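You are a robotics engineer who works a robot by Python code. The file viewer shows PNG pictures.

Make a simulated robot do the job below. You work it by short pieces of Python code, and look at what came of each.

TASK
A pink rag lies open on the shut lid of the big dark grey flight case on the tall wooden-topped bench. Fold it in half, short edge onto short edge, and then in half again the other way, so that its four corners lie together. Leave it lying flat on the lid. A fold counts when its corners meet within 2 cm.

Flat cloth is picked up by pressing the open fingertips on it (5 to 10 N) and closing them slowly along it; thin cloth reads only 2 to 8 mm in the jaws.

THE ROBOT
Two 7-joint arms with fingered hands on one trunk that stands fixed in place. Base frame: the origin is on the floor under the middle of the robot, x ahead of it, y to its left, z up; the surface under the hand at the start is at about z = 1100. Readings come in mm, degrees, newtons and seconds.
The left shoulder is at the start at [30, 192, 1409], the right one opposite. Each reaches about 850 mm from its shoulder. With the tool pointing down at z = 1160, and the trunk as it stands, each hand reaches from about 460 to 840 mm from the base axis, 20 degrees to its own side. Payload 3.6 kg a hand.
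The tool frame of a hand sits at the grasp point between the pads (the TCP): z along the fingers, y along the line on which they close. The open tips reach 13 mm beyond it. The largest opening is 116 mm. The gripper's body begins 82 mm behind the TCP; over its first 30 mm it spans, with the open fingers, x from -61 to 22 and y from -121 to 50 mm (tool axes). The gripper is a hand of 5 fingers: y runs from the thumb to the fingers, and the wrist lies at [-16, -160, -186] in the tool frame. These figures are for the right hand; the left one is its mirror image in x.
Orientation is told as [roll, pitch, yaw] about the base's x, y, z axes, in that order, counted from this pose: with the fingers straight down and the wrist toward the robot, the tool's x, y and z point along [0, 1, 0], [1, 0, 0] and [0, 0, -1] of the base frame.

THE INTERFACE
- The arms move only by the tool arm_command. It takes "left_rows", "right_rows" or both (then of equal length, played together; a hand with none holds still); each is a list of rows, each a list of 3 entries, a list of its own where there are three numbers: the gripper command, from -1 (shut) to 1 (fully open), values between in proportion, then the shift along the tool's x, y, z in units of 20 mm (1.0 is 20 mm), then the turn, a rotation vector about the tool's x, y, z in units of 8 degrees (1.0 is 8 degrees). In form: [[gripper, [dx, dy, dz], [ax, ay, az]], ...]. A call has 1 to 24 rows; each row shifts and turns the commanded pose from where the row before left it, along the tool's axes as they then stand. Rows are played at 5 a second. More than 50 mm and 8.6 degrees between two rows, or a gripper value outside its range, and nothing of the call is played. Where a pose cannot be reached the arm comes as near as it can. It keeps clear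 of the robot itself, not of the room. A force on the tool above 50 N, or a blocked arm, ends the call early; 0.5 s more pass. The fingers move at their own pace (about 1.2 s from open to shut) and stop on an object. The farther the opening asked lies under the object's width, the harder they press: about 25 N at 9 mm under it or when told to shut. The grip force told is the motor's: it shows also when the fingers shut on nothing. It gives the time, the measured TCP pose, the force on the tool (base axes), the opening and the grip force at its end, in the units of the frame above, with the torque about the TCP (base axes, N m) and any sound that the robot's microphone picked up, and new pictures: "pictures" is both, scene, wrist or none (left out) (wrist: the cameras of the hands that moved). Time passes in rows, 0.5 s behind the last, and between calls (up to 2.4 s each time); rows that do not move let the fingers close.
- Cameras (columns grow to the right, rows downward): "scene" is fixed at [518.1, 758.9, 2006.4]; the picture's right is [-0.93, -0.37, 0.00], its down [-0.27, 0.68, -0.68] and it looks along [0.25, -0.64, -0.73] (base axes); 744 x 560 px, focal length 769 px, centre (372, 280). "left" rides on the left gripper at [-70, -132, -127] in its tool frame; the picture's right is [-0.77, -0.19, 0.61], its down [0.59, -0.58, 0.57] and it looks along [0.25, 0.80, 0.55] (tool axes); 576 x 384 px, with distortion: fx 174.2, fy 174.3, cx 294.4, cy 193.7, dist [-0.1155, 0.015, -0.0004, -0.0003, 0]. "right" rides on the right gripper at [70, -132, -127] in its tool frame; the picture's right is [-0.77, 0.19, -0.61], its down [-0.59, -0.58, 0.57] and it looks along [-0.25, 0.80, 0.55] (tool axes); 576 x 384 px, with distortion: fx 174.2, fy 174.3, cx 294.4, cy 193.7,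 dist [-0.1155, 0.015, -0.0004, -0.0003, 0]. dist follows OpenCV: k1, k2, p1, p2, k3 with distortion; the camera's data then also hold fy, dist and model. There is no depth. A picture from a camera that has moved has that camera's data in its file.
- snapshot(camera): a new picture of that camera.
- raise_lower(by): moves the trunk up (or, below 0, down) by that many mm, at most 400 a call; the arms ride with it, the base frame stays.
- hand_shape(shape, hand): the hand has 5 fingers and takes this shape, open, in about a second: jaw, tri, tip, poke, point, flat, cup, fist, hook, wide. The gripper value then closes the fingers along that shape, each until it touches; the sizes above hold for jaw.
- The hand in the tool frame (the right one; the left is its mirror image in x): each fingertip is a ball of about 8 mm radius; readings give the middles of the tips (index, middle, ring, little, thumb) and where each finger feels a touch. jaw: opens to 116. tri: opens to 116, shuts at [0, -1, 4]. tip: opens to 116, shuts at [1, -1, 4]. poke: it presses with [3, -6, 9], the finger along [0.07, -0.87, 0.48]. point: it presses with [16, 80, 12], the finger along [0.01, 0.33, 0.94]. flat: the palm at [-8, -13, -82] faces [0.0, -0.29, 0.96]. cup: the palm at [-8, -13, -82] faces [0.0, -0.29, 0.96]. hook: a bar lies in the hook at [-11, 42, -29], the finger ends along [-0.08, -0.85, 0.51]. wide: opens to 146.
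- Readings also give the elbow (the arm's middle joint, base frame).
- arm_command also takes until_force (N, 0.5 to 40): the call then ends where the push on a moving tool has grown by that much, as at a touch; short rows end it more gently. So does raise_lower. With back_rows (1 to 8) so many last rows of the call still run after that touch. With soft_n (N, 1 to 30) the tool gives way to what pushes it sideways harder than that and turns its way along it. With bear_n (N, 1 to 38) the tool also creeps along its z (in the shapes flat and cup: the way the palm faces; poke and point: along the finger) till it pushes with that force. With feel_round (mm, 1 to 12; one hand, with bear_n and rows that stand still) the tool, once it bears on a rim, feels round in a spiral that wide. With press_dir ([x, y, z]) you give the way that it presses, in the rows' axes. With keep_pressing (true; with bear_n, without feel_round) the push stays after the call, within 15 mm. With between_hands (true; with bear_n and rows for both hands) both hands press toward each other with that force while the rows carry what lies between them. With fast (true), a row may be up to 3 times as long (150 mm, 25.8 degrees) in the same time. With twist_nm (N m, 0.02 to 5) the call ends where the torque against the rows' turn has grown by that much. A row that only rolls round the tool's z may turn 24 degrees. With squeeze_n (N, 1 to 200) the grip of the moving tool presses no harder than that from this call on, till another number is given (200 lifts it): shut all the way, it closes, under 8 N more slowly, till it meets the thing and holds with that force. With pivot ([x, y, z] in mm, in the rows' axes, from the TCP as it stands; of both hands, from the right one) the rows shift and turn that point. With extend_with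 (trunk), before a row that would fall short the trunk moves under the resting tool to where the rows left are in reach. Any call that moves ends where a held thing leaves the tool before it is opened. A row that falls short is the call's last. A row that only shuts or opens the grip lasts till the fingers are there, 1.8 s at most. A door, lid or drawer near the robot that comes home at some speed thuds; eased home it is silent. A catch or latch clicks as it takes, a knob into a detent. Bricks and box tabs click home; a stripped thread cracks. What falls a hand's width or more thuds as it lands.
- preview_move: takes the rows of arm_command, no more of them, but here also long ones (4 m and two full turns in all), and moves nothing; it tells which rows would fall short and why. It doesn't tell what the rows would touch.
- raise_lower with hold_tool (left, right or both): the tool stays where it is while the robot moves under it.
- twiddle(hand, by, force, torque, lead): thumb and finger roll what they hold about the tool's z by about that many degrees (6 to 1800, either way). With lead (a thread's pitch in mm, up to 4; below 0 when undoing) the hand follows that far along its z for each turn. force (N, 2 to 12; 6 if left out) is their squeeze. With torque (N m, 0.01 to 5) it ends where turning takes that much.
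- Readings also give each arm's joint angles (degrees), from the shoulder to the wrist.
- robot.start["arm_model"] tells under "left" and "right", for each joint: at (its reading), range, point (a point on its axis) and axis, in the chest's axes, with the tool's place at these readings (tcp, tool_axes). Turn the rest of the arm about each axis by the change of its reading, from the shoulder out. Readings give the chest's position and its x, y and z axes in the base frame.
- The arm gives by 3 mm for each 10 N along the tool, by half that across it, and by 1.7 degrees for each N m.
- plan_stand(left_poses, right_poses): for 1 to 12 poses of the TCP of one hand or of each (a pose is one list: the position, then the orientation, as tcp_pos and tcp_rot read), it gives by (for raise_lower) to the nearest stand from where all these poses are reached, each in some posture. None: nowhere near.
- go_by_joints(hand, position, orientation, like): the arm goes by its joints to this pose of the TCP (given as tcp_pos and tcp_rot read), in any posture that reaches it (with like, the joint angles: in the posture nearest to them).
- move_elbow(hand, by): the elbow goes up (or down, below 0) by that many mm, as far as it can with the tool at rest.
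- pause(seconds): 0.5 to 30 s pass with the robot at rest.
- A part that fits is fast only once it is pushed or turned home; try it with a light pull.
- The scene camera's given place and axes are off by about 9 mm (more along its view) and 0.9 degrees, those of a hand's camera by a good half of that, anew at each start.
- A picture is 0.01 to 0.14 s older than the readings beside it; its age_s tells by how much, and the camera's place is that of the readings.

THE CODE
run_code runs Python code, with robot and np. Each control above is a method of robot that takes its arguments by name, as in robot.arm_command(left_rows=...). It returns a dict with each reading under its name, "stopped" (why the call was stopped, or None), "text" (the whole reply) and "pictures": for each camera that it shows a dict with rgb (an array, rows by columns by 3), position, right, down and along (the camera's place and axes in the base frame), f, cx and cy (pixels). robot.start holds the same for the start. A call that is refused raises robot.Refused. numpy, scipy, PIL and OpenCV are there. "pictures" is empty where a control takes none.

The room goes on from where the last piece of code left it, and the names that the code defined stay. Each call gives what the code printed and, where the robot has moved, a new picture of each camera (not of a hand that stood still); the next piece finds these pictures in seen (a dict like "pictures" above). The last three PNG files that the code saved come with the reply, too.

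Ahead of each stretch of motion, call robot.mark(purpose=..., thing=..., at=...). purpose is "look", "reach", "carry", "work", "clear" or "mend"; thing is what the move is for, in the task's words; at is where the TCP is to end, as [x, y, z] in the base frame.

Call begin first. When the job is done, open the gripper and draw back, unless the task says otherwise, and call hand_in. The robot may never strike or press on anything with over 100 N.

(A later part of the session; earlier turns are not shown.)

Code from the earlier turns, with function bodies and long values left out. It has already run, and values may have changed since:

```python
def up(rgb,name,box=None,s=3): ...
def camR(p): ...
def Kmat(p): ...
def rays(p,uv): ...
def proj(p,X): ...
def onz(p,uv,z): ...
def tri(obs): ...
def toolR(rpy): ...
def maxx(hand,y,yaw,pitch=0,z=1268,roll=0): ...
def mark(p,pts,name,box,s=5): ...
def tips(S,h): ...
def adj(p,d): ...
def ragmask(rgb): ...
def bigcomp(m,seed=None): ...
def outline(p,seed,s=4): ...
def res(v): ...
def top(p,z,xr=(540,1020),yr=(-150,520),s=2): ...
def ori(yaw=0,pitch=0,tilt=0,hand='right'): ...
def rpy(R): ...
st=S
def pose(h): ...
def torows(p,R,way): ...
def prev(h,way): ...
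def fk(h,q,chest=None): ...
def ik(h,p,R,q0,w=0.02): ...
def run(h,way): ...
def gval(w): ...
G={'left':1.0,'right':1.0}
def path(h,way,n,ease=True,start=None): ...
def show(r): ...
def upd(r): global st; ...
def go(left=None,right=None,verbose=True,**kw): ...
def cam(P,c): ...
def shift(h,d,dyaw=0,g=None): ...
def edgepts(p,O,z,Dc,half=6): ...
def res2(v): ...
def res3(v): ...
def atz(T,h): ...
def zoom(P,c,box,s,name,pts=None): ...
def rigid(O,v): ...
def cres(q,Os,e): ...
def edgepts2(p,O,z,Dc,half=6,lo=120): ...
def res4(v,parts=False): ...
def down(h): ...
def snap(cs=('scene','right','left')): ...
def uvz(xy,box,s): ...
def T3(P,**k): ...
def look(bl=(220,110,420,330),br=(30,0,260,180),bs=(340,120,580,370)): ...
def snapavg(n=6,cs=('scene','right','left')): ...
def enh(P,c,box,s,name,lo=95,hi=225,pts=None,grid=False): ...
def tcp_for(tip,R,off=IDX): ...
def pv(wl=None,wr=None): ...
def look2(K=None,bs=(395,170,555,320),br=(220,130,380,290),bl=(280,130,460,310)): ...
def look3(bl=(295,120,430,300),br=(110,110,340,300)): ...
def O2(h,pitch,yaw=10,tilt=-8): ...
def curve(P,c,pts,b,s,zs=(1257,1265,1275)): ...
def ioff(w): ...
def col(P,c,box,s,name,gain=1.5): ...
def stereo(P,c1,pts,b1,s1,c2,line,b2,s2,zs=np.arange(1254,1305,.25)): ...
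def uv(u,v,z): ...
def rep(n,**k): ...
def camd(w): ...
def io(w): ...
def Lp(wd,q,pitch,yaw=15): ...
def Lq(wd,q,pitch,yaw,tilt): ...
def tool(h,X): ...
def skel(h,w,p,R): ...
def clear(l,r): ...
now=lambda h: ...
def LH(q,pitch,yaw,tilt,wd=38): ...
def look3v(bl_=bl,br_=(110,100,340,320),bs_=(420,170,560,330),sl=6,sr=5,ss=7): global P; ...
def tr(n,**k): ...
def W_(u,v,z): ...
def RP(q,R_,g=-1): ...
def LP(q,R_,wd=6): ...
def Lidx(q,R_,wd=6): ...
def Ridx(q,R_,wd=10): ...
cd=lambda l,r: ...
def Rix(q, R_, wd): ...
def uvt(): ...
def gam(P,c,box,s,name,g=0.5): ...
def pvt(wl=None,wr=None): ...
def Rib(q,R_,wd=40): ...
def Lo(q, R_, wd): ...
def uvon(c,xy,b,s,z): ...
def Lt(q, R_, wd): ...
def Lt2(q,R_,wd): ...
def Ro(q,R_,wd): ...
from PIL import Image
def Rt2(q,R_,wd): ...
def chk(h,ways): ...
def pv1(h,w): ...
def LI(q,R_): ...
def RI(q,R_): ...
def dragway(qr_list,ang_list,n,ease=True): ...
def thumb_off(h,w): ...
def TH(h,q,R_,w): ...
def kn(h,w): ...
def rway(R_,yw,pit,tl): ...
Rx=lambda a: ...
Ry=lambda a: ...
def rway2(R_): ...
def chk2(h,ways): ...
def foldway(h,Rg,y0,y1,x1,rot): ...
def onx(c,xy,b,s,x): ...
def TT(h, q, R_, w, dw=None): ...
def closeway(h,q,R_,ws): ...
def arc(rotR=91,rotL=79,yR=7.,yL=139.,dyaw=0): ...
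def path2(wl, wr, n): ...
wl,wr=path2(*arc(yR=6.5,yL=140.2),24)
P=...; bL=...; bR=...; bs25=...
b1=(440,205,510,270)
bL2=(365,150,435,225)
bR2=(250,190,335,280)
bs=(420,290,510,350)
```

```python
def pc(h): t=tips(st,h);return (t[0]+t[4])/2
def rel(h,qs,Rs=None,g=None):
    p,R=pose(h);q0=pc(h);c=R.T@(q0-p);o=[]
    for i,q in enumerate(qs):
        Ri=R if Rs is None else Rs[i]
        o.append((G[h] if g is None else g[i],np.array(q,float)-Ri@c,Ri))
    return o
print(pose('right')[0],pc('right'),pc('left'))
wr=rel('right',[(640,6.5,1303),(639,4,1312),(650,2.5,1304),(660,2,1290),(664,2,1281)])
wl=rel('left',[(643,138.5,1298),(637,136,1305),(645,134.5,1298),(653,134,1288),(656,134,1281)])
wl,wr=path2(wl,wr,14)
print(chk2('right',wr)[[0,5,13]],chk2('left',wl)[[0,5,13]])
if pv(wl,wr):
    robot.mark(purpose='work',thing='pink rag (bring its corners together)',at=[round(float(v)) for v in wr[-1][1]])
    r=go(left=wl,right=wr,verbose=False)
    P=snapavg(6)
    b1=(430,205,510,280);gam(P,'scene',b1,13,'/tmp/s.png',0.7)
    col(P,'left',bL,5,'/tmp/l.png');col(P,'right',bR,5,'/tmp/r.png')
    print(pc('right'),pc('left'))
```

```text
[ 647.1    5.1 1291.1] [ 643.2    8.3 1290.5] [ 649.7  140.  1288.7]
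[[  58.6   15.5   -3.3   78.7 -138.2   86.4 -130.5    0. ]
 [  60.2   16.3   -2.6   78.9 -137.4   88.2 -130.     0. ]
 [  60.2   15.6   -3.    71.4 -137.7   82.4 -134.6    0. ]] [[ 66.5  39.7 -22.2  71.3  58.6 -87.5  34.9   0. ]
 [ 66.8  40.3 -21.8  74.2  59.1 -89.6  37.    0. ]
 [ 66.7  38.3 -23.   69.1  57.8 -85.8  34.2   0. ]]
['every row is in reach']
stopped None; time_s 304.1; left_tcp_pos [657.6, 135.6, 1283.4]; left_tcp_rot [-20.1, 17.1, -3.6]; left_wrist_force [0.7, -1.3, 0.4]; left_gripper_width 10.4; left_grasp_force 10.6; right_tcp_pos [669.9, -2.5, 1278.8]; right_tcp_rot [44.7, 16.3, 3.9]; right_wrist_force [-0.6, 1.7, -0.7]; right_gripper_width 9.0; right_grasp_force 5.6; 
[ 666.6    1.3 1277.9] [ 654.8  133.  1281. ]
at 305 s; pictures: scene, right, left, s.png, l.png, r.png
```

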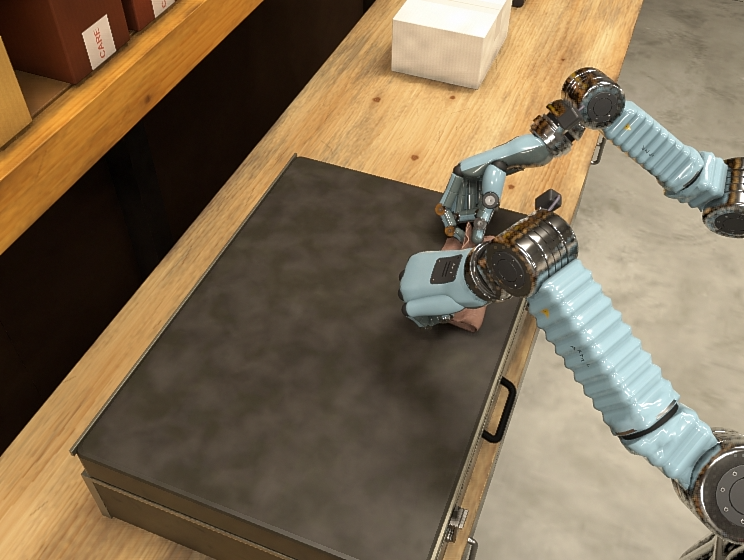

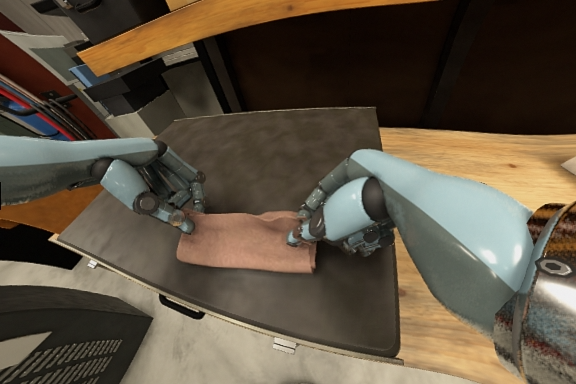

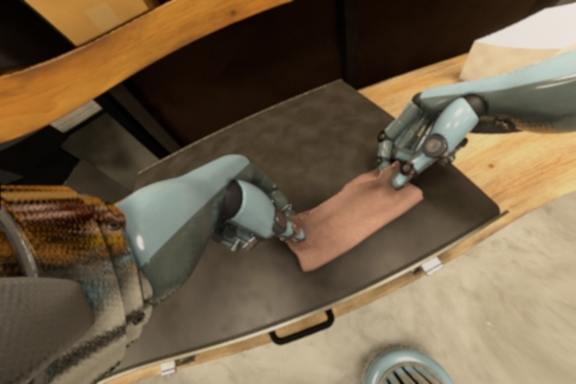

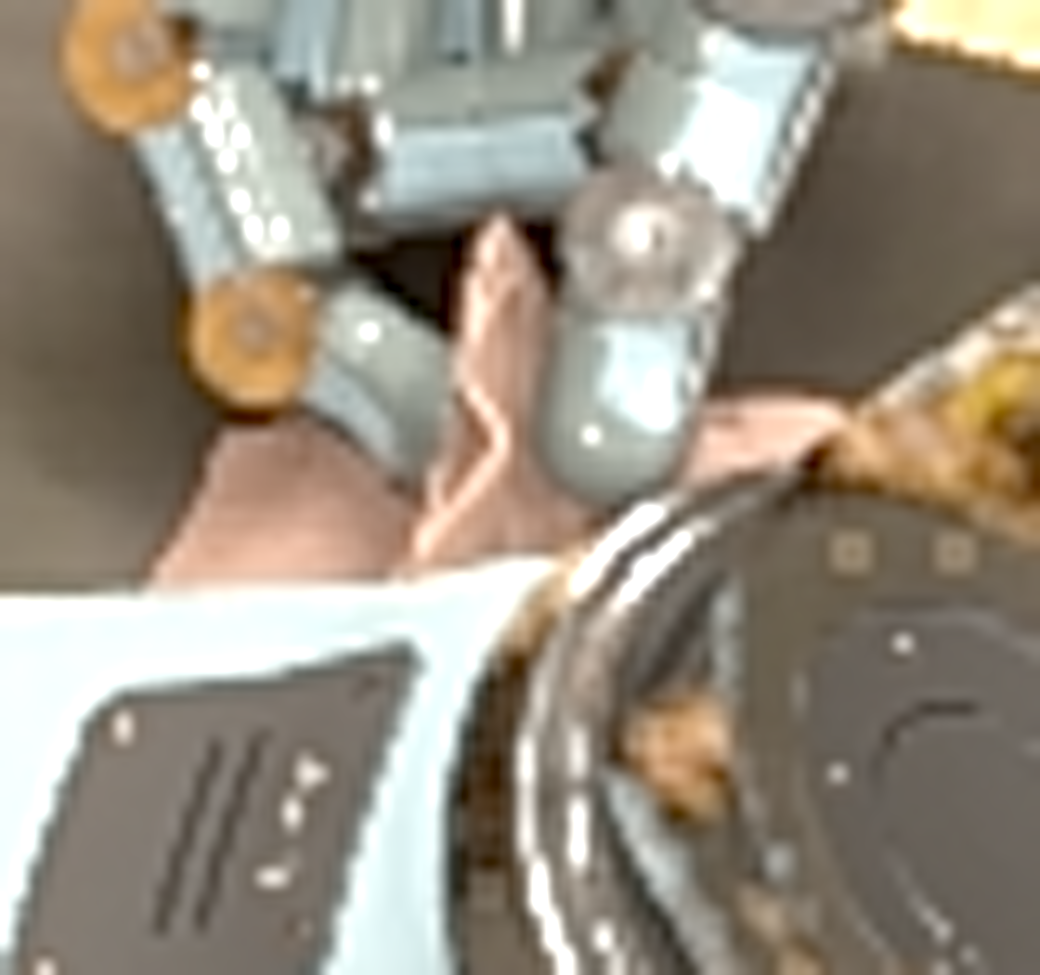

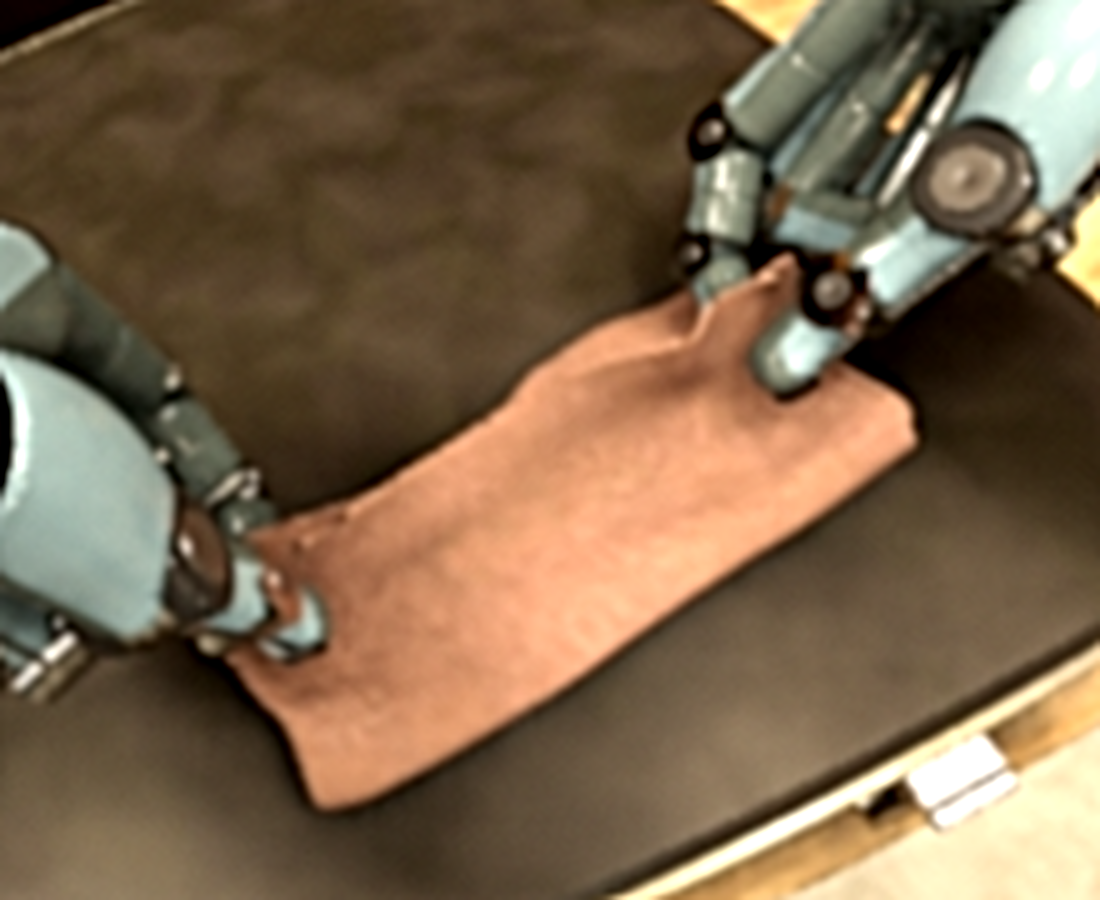

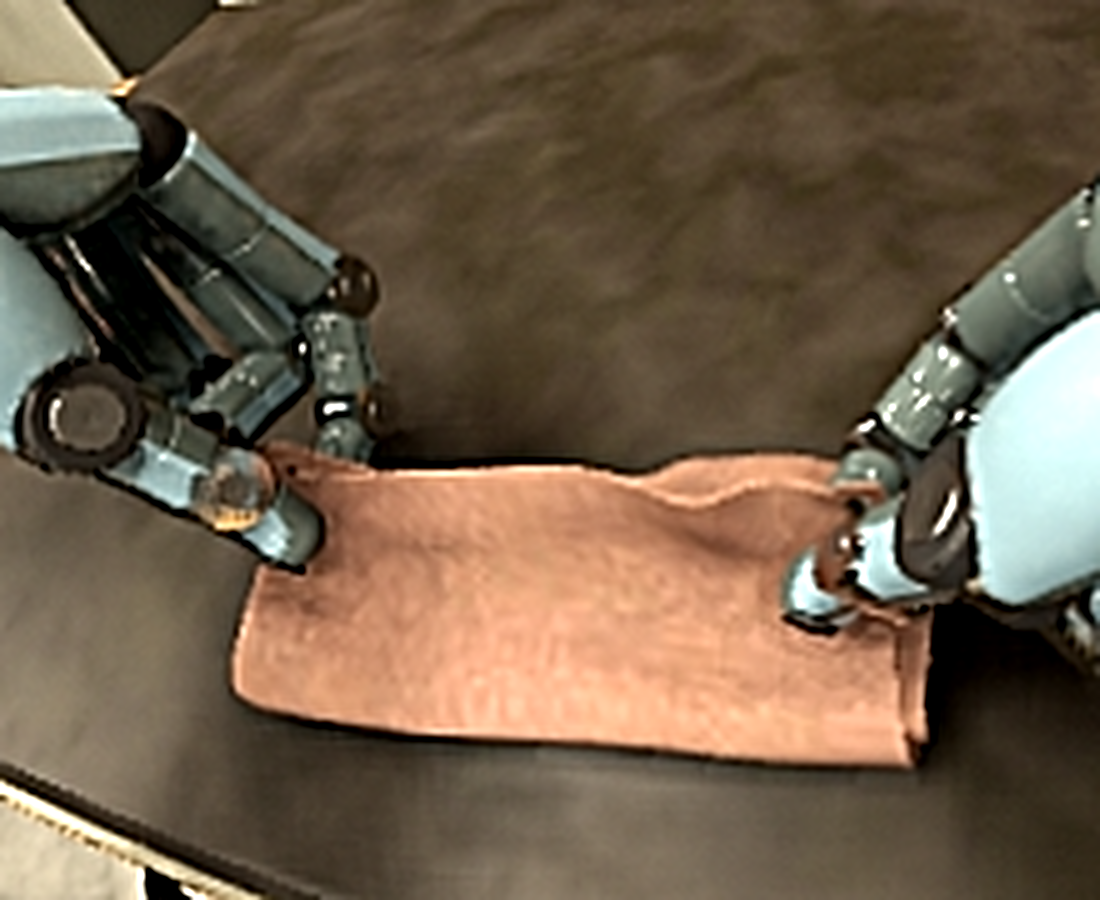

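```python
print('crease right cam');print(onz(cam(P,'right'),[uvz(q,bR,5) for q in [(245,703),(400,733),(600,743),(750,760),(912,767)]],1261))
print('crease left cam');print(onz(cam(P,'left'),[uvz(q,bL,5) for q in [(325,809),(450,762),(600,662),(750,555),(917,440)]],1261))
print('far edge right cam');print(onz(cam(P,'right'),[uvz(q,bR,5) for q in [(645,475),(700,458),(770,454),(830,457)]],1260))
print('far edge left cam');print(onz(cam(P,'left'),[uvz(q,bL,5) for q in [(505,400),(540,365),(600,326),(650,308),(688,292)]],1260))
print('far edge scene');print(onz(cam(P,'scene'),[uvz(q,b1,13) for q in [(155,580),(200,490),(222,425),(300,410)]],1259))
bL2=(355,145,435,215);gam(P,'left',bL2,14,'/tmp/l.png',0.7)
bR2=(250,190,335,280);gam(P,'right',bR2,12,'/tmp/r.png',0.7)
Image.fromarray(top(cam(P,'scene'),1259,(560,730),(-60,220),4)).save('/tmp/t.png')
```

```text
crease right cam
[[ 608.8  143.7 1261. ]
 [ 612.4   96.3 1261. ]
 [ 620.9   47.  1261. ]
 [ 624.1   13.2 1261. ]
 [ 628.8  -20.  1261. ]]
crease left cam
[[ 613.3  143.6 1261. ]
 [ 611.8  113.5 1261. ]
 [ 618.2   72.6 1261. ]
 [ 625.6   28.2 1261. ]
 [ 632.5  -26.1 1261. ]]
far edge right cam
[[ 688.8   61.2 1260. ]
 [ 695.8   47.8 1260. ]
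 [ 699.4   29.3 1260. ]
 [ 700.4   13.4 1260. ]]
far edge left cam
[[ 693.1   58.1 1260. ]
 [ 698.8   44.1 1260. ]
 [ 702.5   22.7 1260. ]
 [ 701.2    7.3 1260. ]
 [ 700.8   -5.1 1260. ]]
far edge scene
[[ 701.2   20.4 1259. ]
 [ 701.     5.1 1259. ]
 [ 702.    -5.6 1259. ]
 [ 694.7  -11.2 1259. ]]
at 305 s; pictures: l.png, r.png, t.png
```

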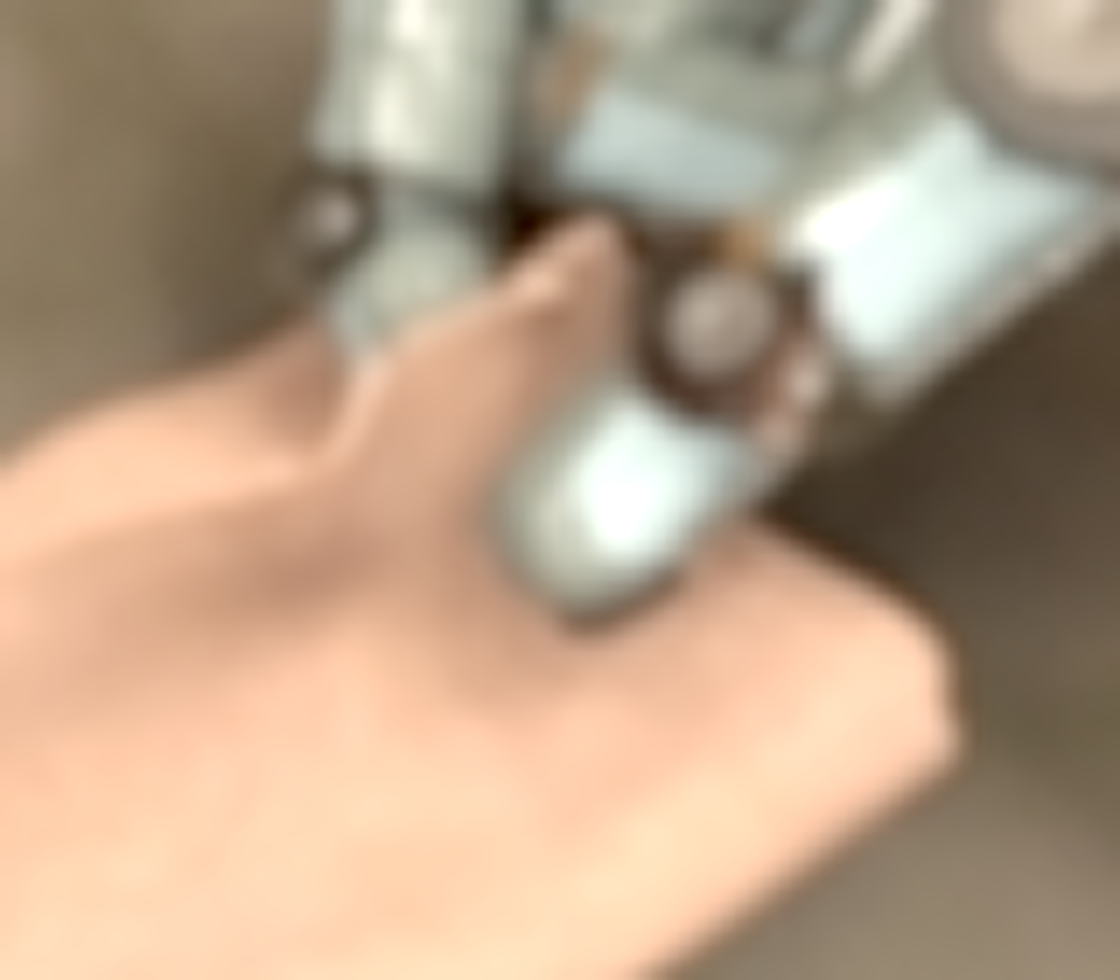

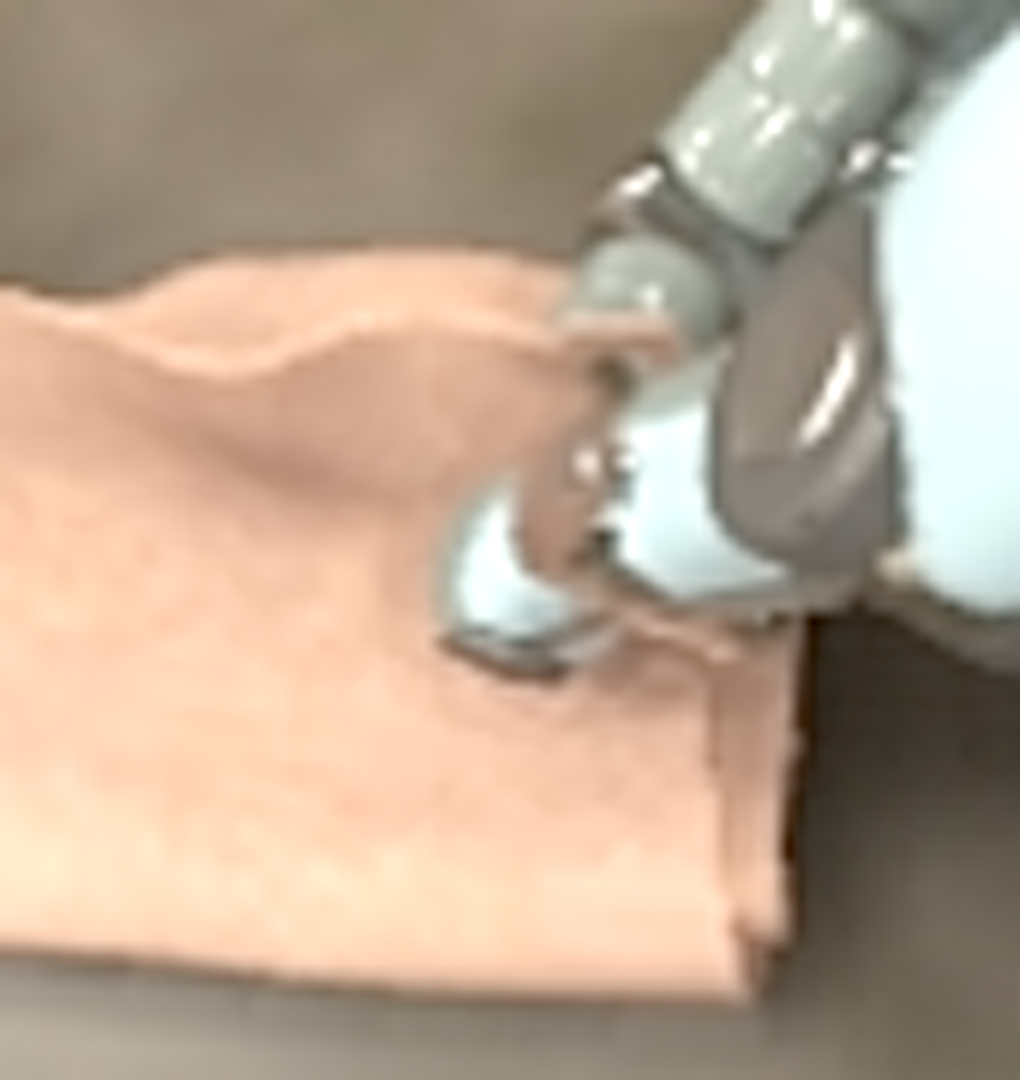

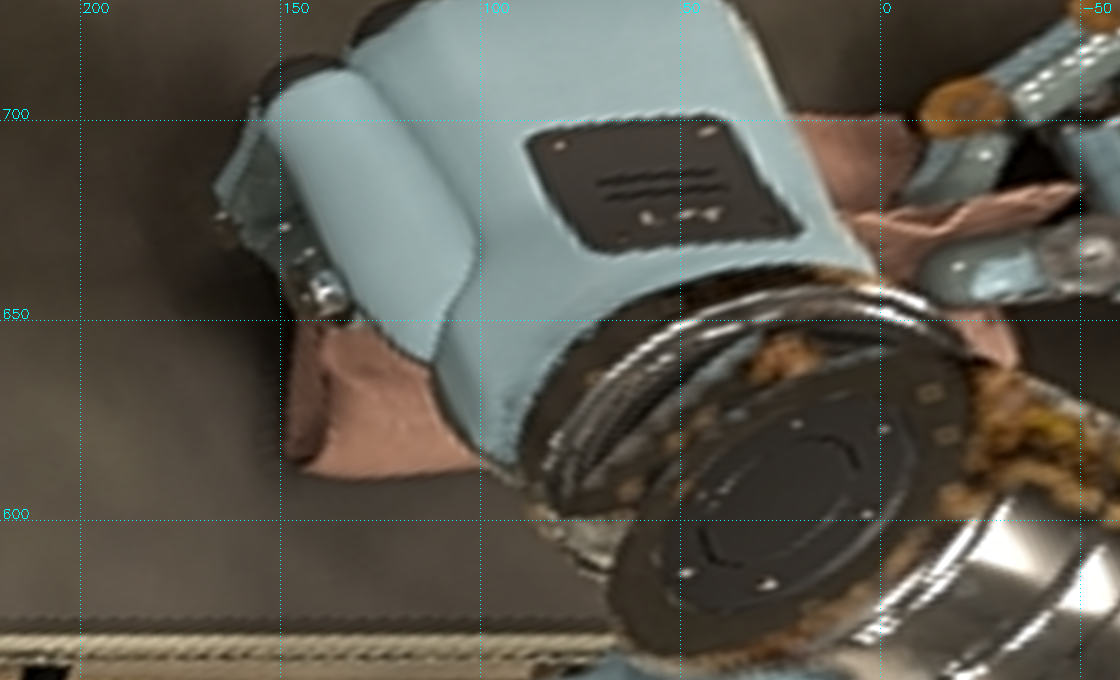

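```python
P=snapavg(12)
b1=(465,222,505,252);gam(P,'scene',b1,24,'/tmp/s.png',0.9)
bL2=(395,172,435,210);enh(P,'left',bL2,24,'/tmp/l.png',lo=60,hi=230)
bR2=(290,235,330,280);enh(P,'right',bR2,22,'/tmp/r.png',lo=40,hi=230)
print(cam(P,'left')['position'],cam(P,'right')['position'])
```

```text
[ 570.6  118.1 1466.4] [ 586.8  -41.6 1443.9]
at 305 s; pictures: s.png, l.png, r.png
```

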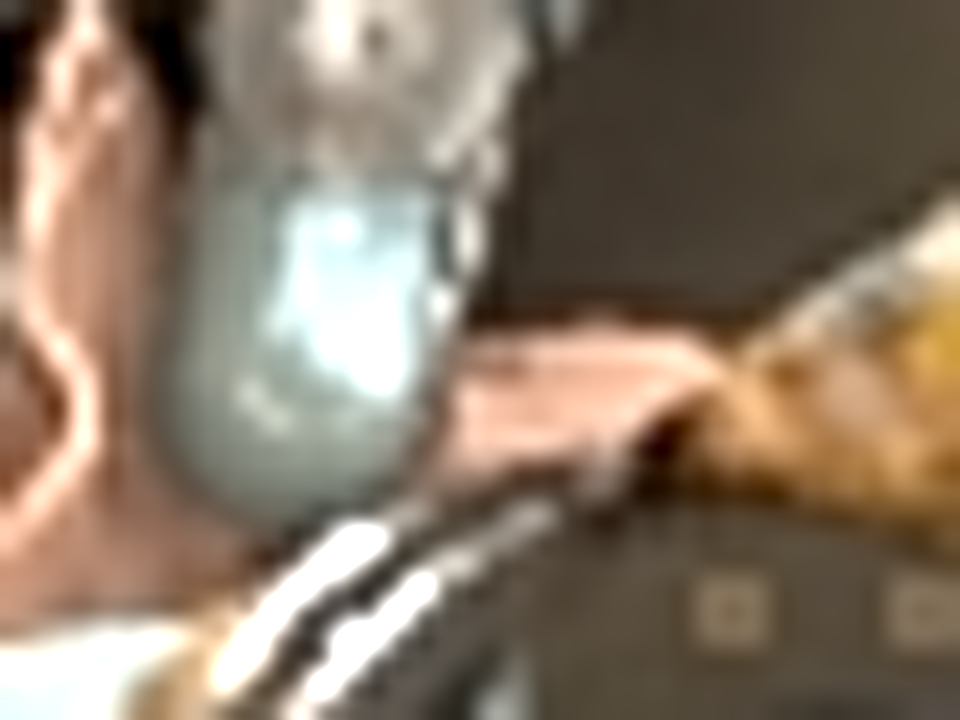

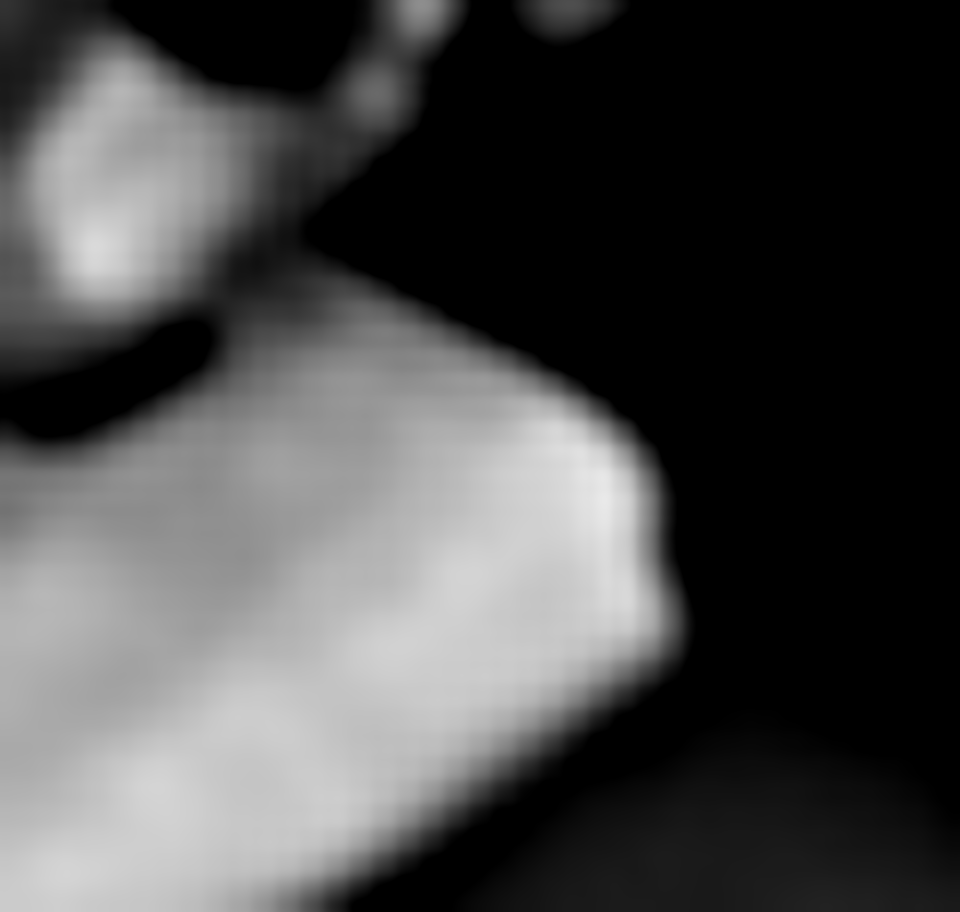

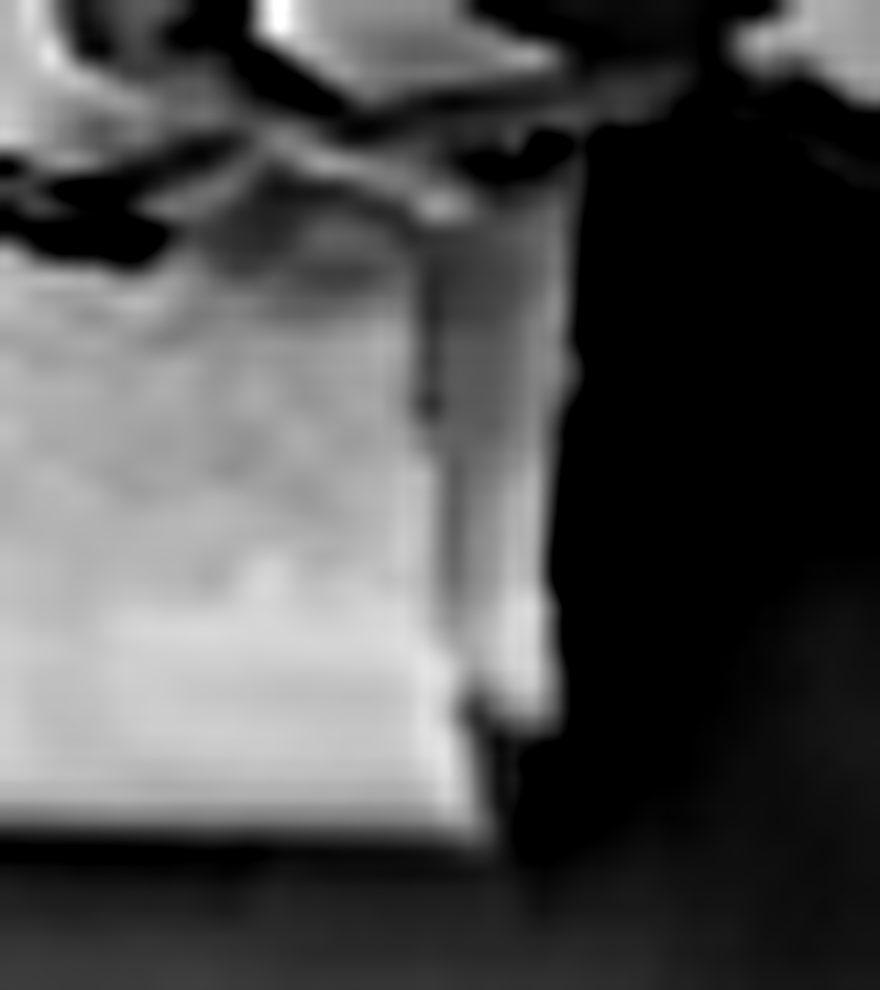

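```python
tr('outer crease end',left=((680,635),bL2,24),right=((488,830),bR2,22))
tr('inner crease end',left=((655,480),bL2,24),right=((555,715),bR2,22))
tr('inner crease end+scene',left=((640,460),bL2,24),right=((555,680),bR2,22),scene=((700,345),b1,24))
print('upper inner edge')
X=stereo(P,'left',[(320,255),(450,320),(550,375),(620,420),(660,490)],bL2,24,'right',[(585,150),(572,300),(560,450),(552,600),(558,720)],bR2,22)
print('crease line')
X=stereo(P,'left',[(680,650),(550,735),(400,845)],bL2,24,'right',[(488,835),(250,832),(0,828)],bR2,22,zs=np.arange(1254,1280,.25))
```

```text
outer crease end [ 628.8  -20.4 1268.2] 1.1 u,v 606.6 166.6
inner crease end [ 634.4  -22.8 1271.7] 2.1 u,v 612.6 166.0
inner crease end+scene [ 636.7  -22.8 1270.3] 2.5 u,v 614.8 166.7
upper inner edge
(320, 255) [ 656.9  -19.9 1268.2] 0.07
(450, 320) [ 649.2  -20.9 1271.2] 0.05
(550, 375) [ 643.3  -21.6 1273.2] 0.07
(620, 420) [ 639.2  -22.1 1274.2] 0.06
(660, 490) [ 635.7  -22.4 1272.2] 0.03
crease line
(680, 650) [ 629.4  -20.4 1267.5] 1.78
(550, 735) [ 631.9  -19.  1256.2] 1.5
(400, 845) [ 630.9   -9.5 1254. ] 1.51
at 305 s; pictures: none, as the robot has not moved
```

```python
pL,RL=pose('left')
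w0=rel('left',[(658.5,133,1273.5)])
way=w0+[TT('left',(653,133.5,1276),Ry(-4)@RL,20),TT('left',(668,134.5,1275),Ry(-9)@RL,22),TT('left',(681,135,1277),Ry(-9)@RL,22),TT('left',(687,131,1297),Ry(-6)@RL,26)]
a=path('left',way[:1],3);b=path('left',way[1:2],3,start=way[0][1:],ease=False)
b=[(gval(4+16*(i+1)/3),w[1],w[2]) for i,w in enumerate(b)]
Gs=G['left'];G['left']=gval(20);c=path('left',way[2:],8,start=way[1][1:],ease=False);G['left']=Gs
wl=a+b+c
for w in wl:
    wd=max((w[0]+1)*58,10.4);t=np.array(st['left_fingertips'],float);d=(wd-10.4)/2
    print(round(wd,1),w[1]+w[2]@(t[4]-[0,d,0]),w[1]+w[2]@(t[0]+[0,d,0]))
print(chk2('left',wl)[[0,5,9,13]])
if pv(wl,None):
    robot.mark(purpose='work',thing='pink rag (lay the left end of the edge down and let go)',at=[round(float(v)) for v in wl[-1][1]])
    r=go(left=wl,verbose=False)
    P=snapavg(6)
    col(P,'scene',bs25,7,'/tmp/s.png');col(P,'left',bL,5,'/tmp/l.png');col(P,'right',bR,5,'/tmp/r.png')
    print(tips(st,'left')[[0,4]])
```

```text
10.4 [ 648.1  133.3 1281.5] [ 663.8  132.7 1276.1]
10.4 [ 649.6  133.3 1278.4] [ 665.3  132.7 1273. ]
10.4 [ 650.7  133.3 1276.2] [ 666.3  132.7 1270.8]
10.4 [ 653.   133.3 1275.8] [ 668.8  132.6 1270.7]
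14.7 [ 653.3  133.4 1275.9] [ 673.3  132.5 1270.1]
20.0 [ 653.   133.5 1276. ] [ 678.4  132.3 1269.5]
20.6 [ 655.7  133.8 1275.7] [ 681.7  132.5 1269.7]
21.1 [ 659.7  134.  1275.4] [ 686.4  132.7 1270. ]
21.7 [ 664.6  134.3 1275.2] [ 692.   133.  1270.3]
22.0 [ 670.7  134.6 1275.2] [ 698.5  133.3 1270.6]
22.0 [ 679.1  135.  1276.4] [ 706.9  133.6 1271.9]
23.0 [ 683.4  134.7 1279.7] [ 712.2  133.3 1274.6]
24.5 [ 686.2  133.3 1286.9] [ 716.3  131.8 1281.1]
26.0 [ 687.  131. 1297.] [ 718.5  129.4 1290.3]
[[ 66.4  38.2 -22.9  69.4  57.5 -85.7  34.3   0. ]
 [ 64.1  38.3 -22.8  71.7  55.5 -81.5  34.2   0. ]
 [ 63.2  37.9 -22.7  71.4  53.2 -76.1  32.7   0. ]
 [ 71.   35.2 -23.4  58.9  54.9 -77.6  28.3   0. ]]
['every row is in reach']
stopped None; time_s 308.5; left_tcp_pos [704.9, 134.9, 1296.7]; left_tcp_rot [-19.7, 11.0, -4.0]; left_wrist_force [-0.6, 0.6, -0.8]; left_gripper_width 26.1; left_grasp_force 0.1; right_tcp_pos [669.5, -2.6, 1278.5]; right_tcp_rot [44.7, 16.3, 3.8]; right_wrist_force [-1.0, 0.3, -0.3]; right_gripper_width 9.0; right_grasp_force 5.8; 
[[ 724.3  131.2 1287.9]
 [ 682.4  133.9 1297.2]]
at 308 s; pictures: scene, left, s.png, l.png, r.png
```

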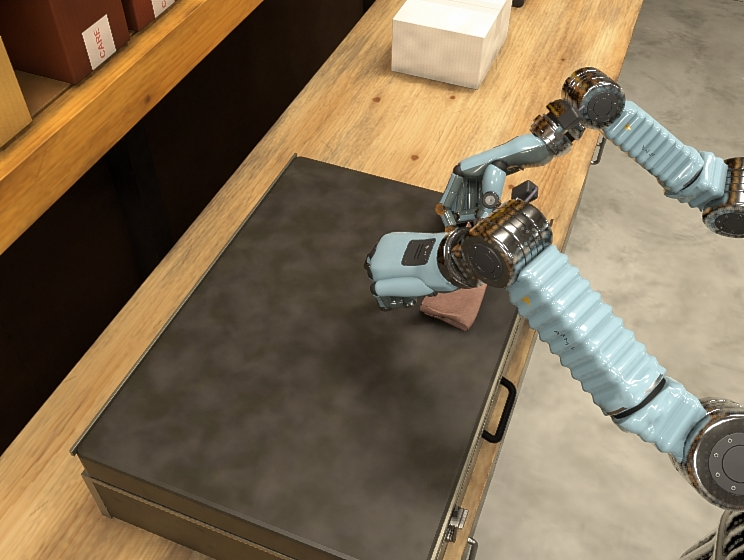

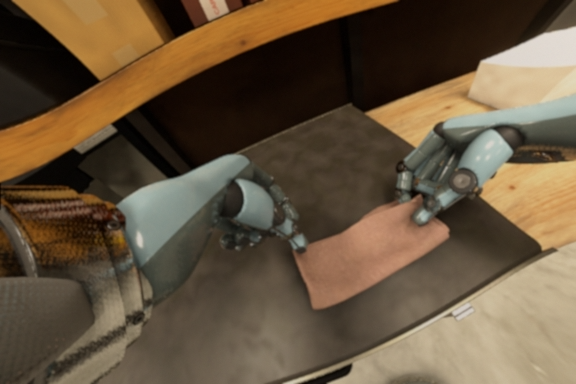

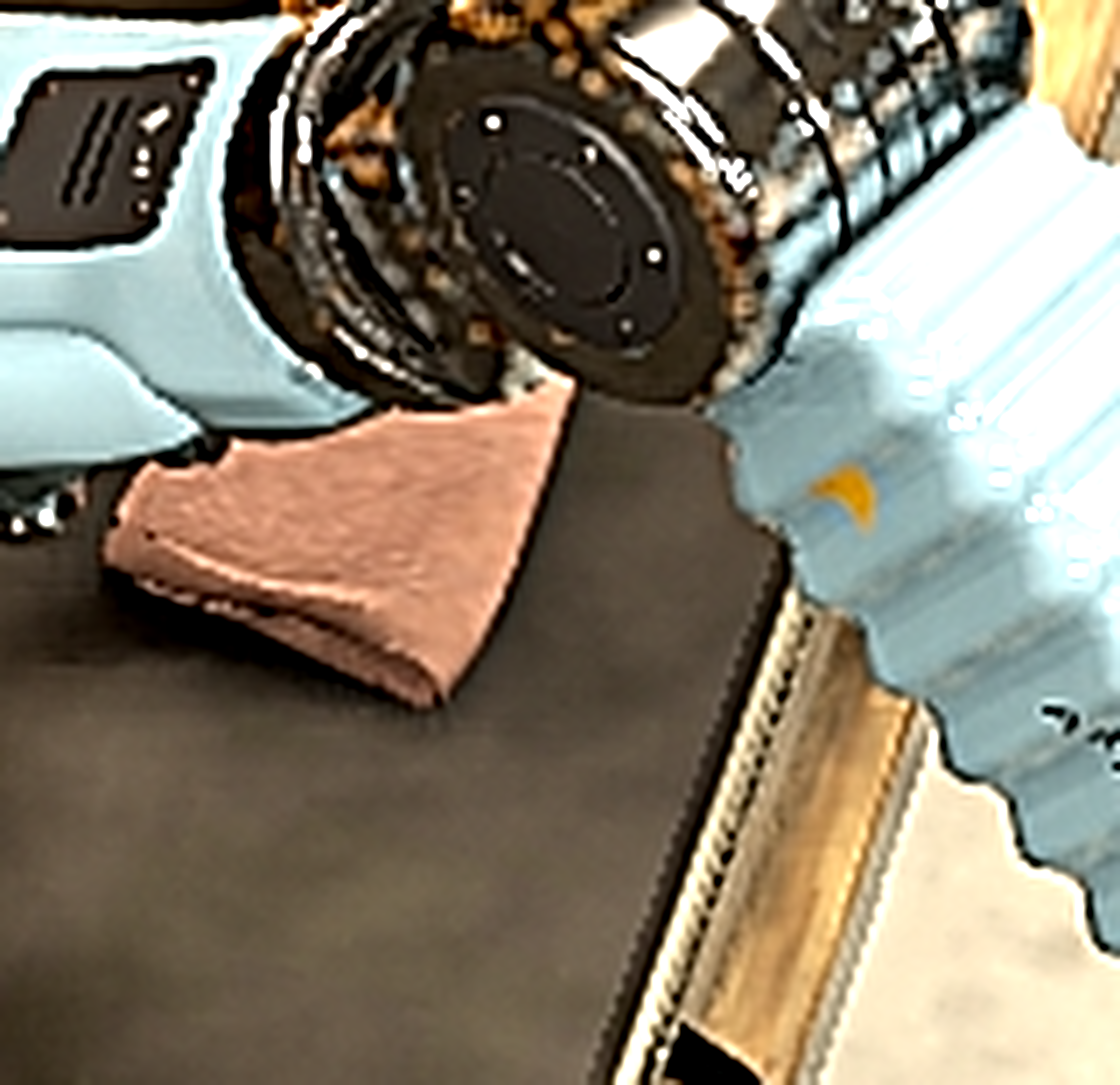

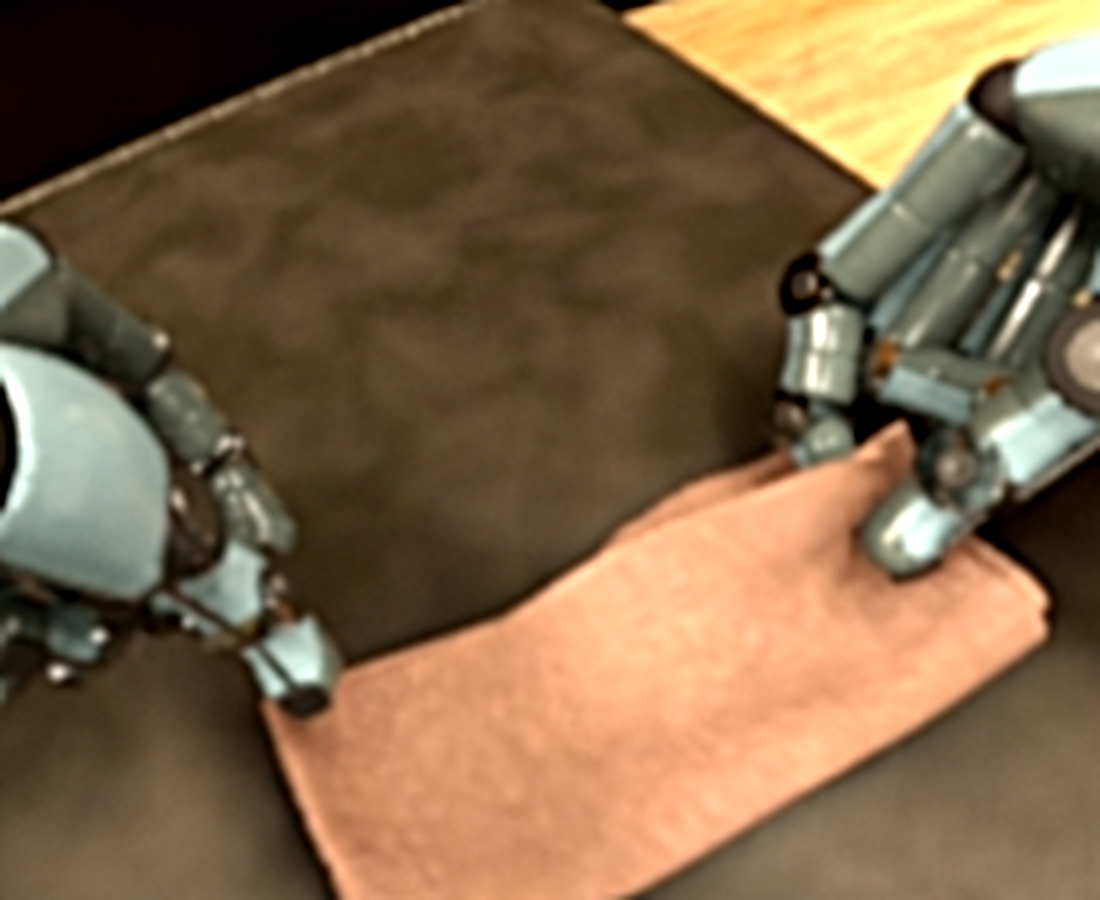

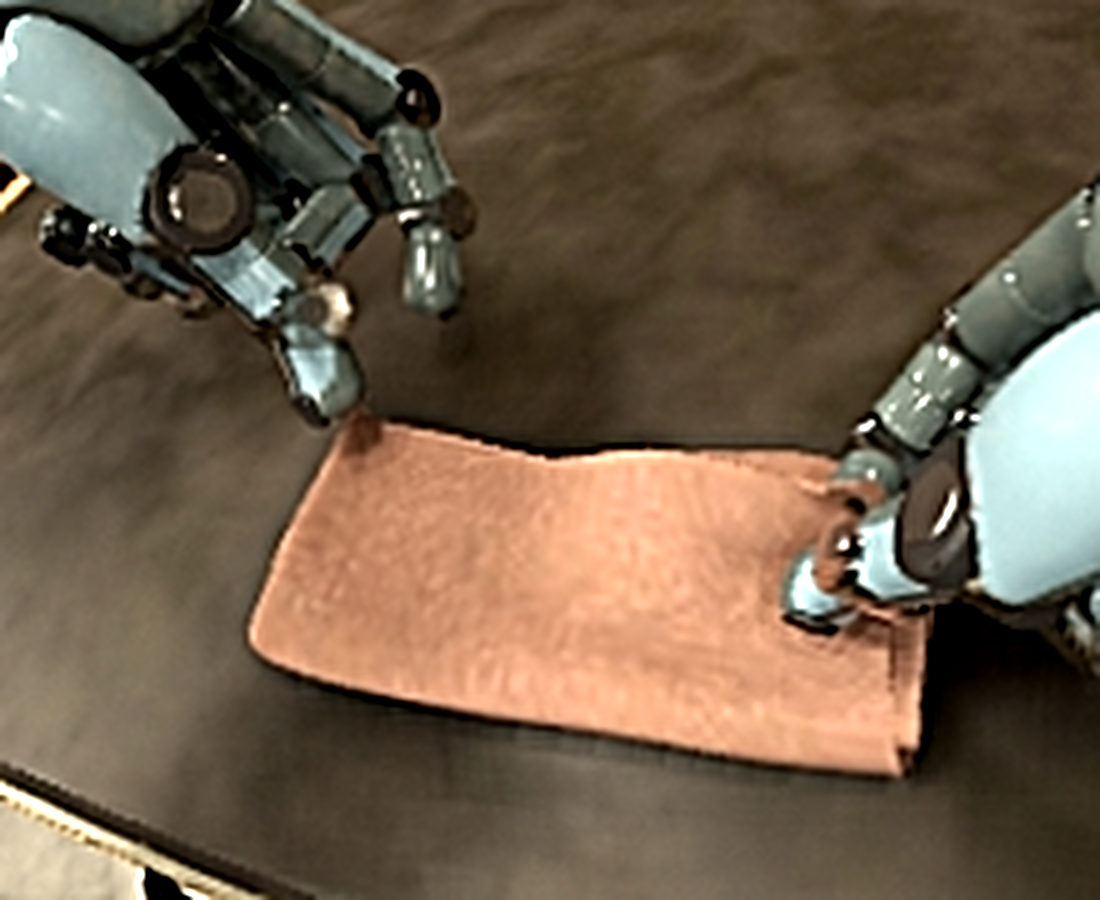

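```python
P=snapavg(12)
bL2=(345,180,455,260);enh(P,'left',bL2,10,'/tmp/l.png',lo=50,hi=230)
bR2=(235,190,330,280);enh(P,'right',bR2,12,'/tmp/r.png',lo=50,hi=230)
b1=(430,205,510,280);gam(P,'scene',b1,13,'/tmp/s.png',0.7)
print(tips(st,'right')[[0,4]])
```

```text
[[ 673.9    1.4 1275. ]
 [ 658.3   -0.2 1279.4]]
at 308 s; pictures: l.png, r.png, s.png
```

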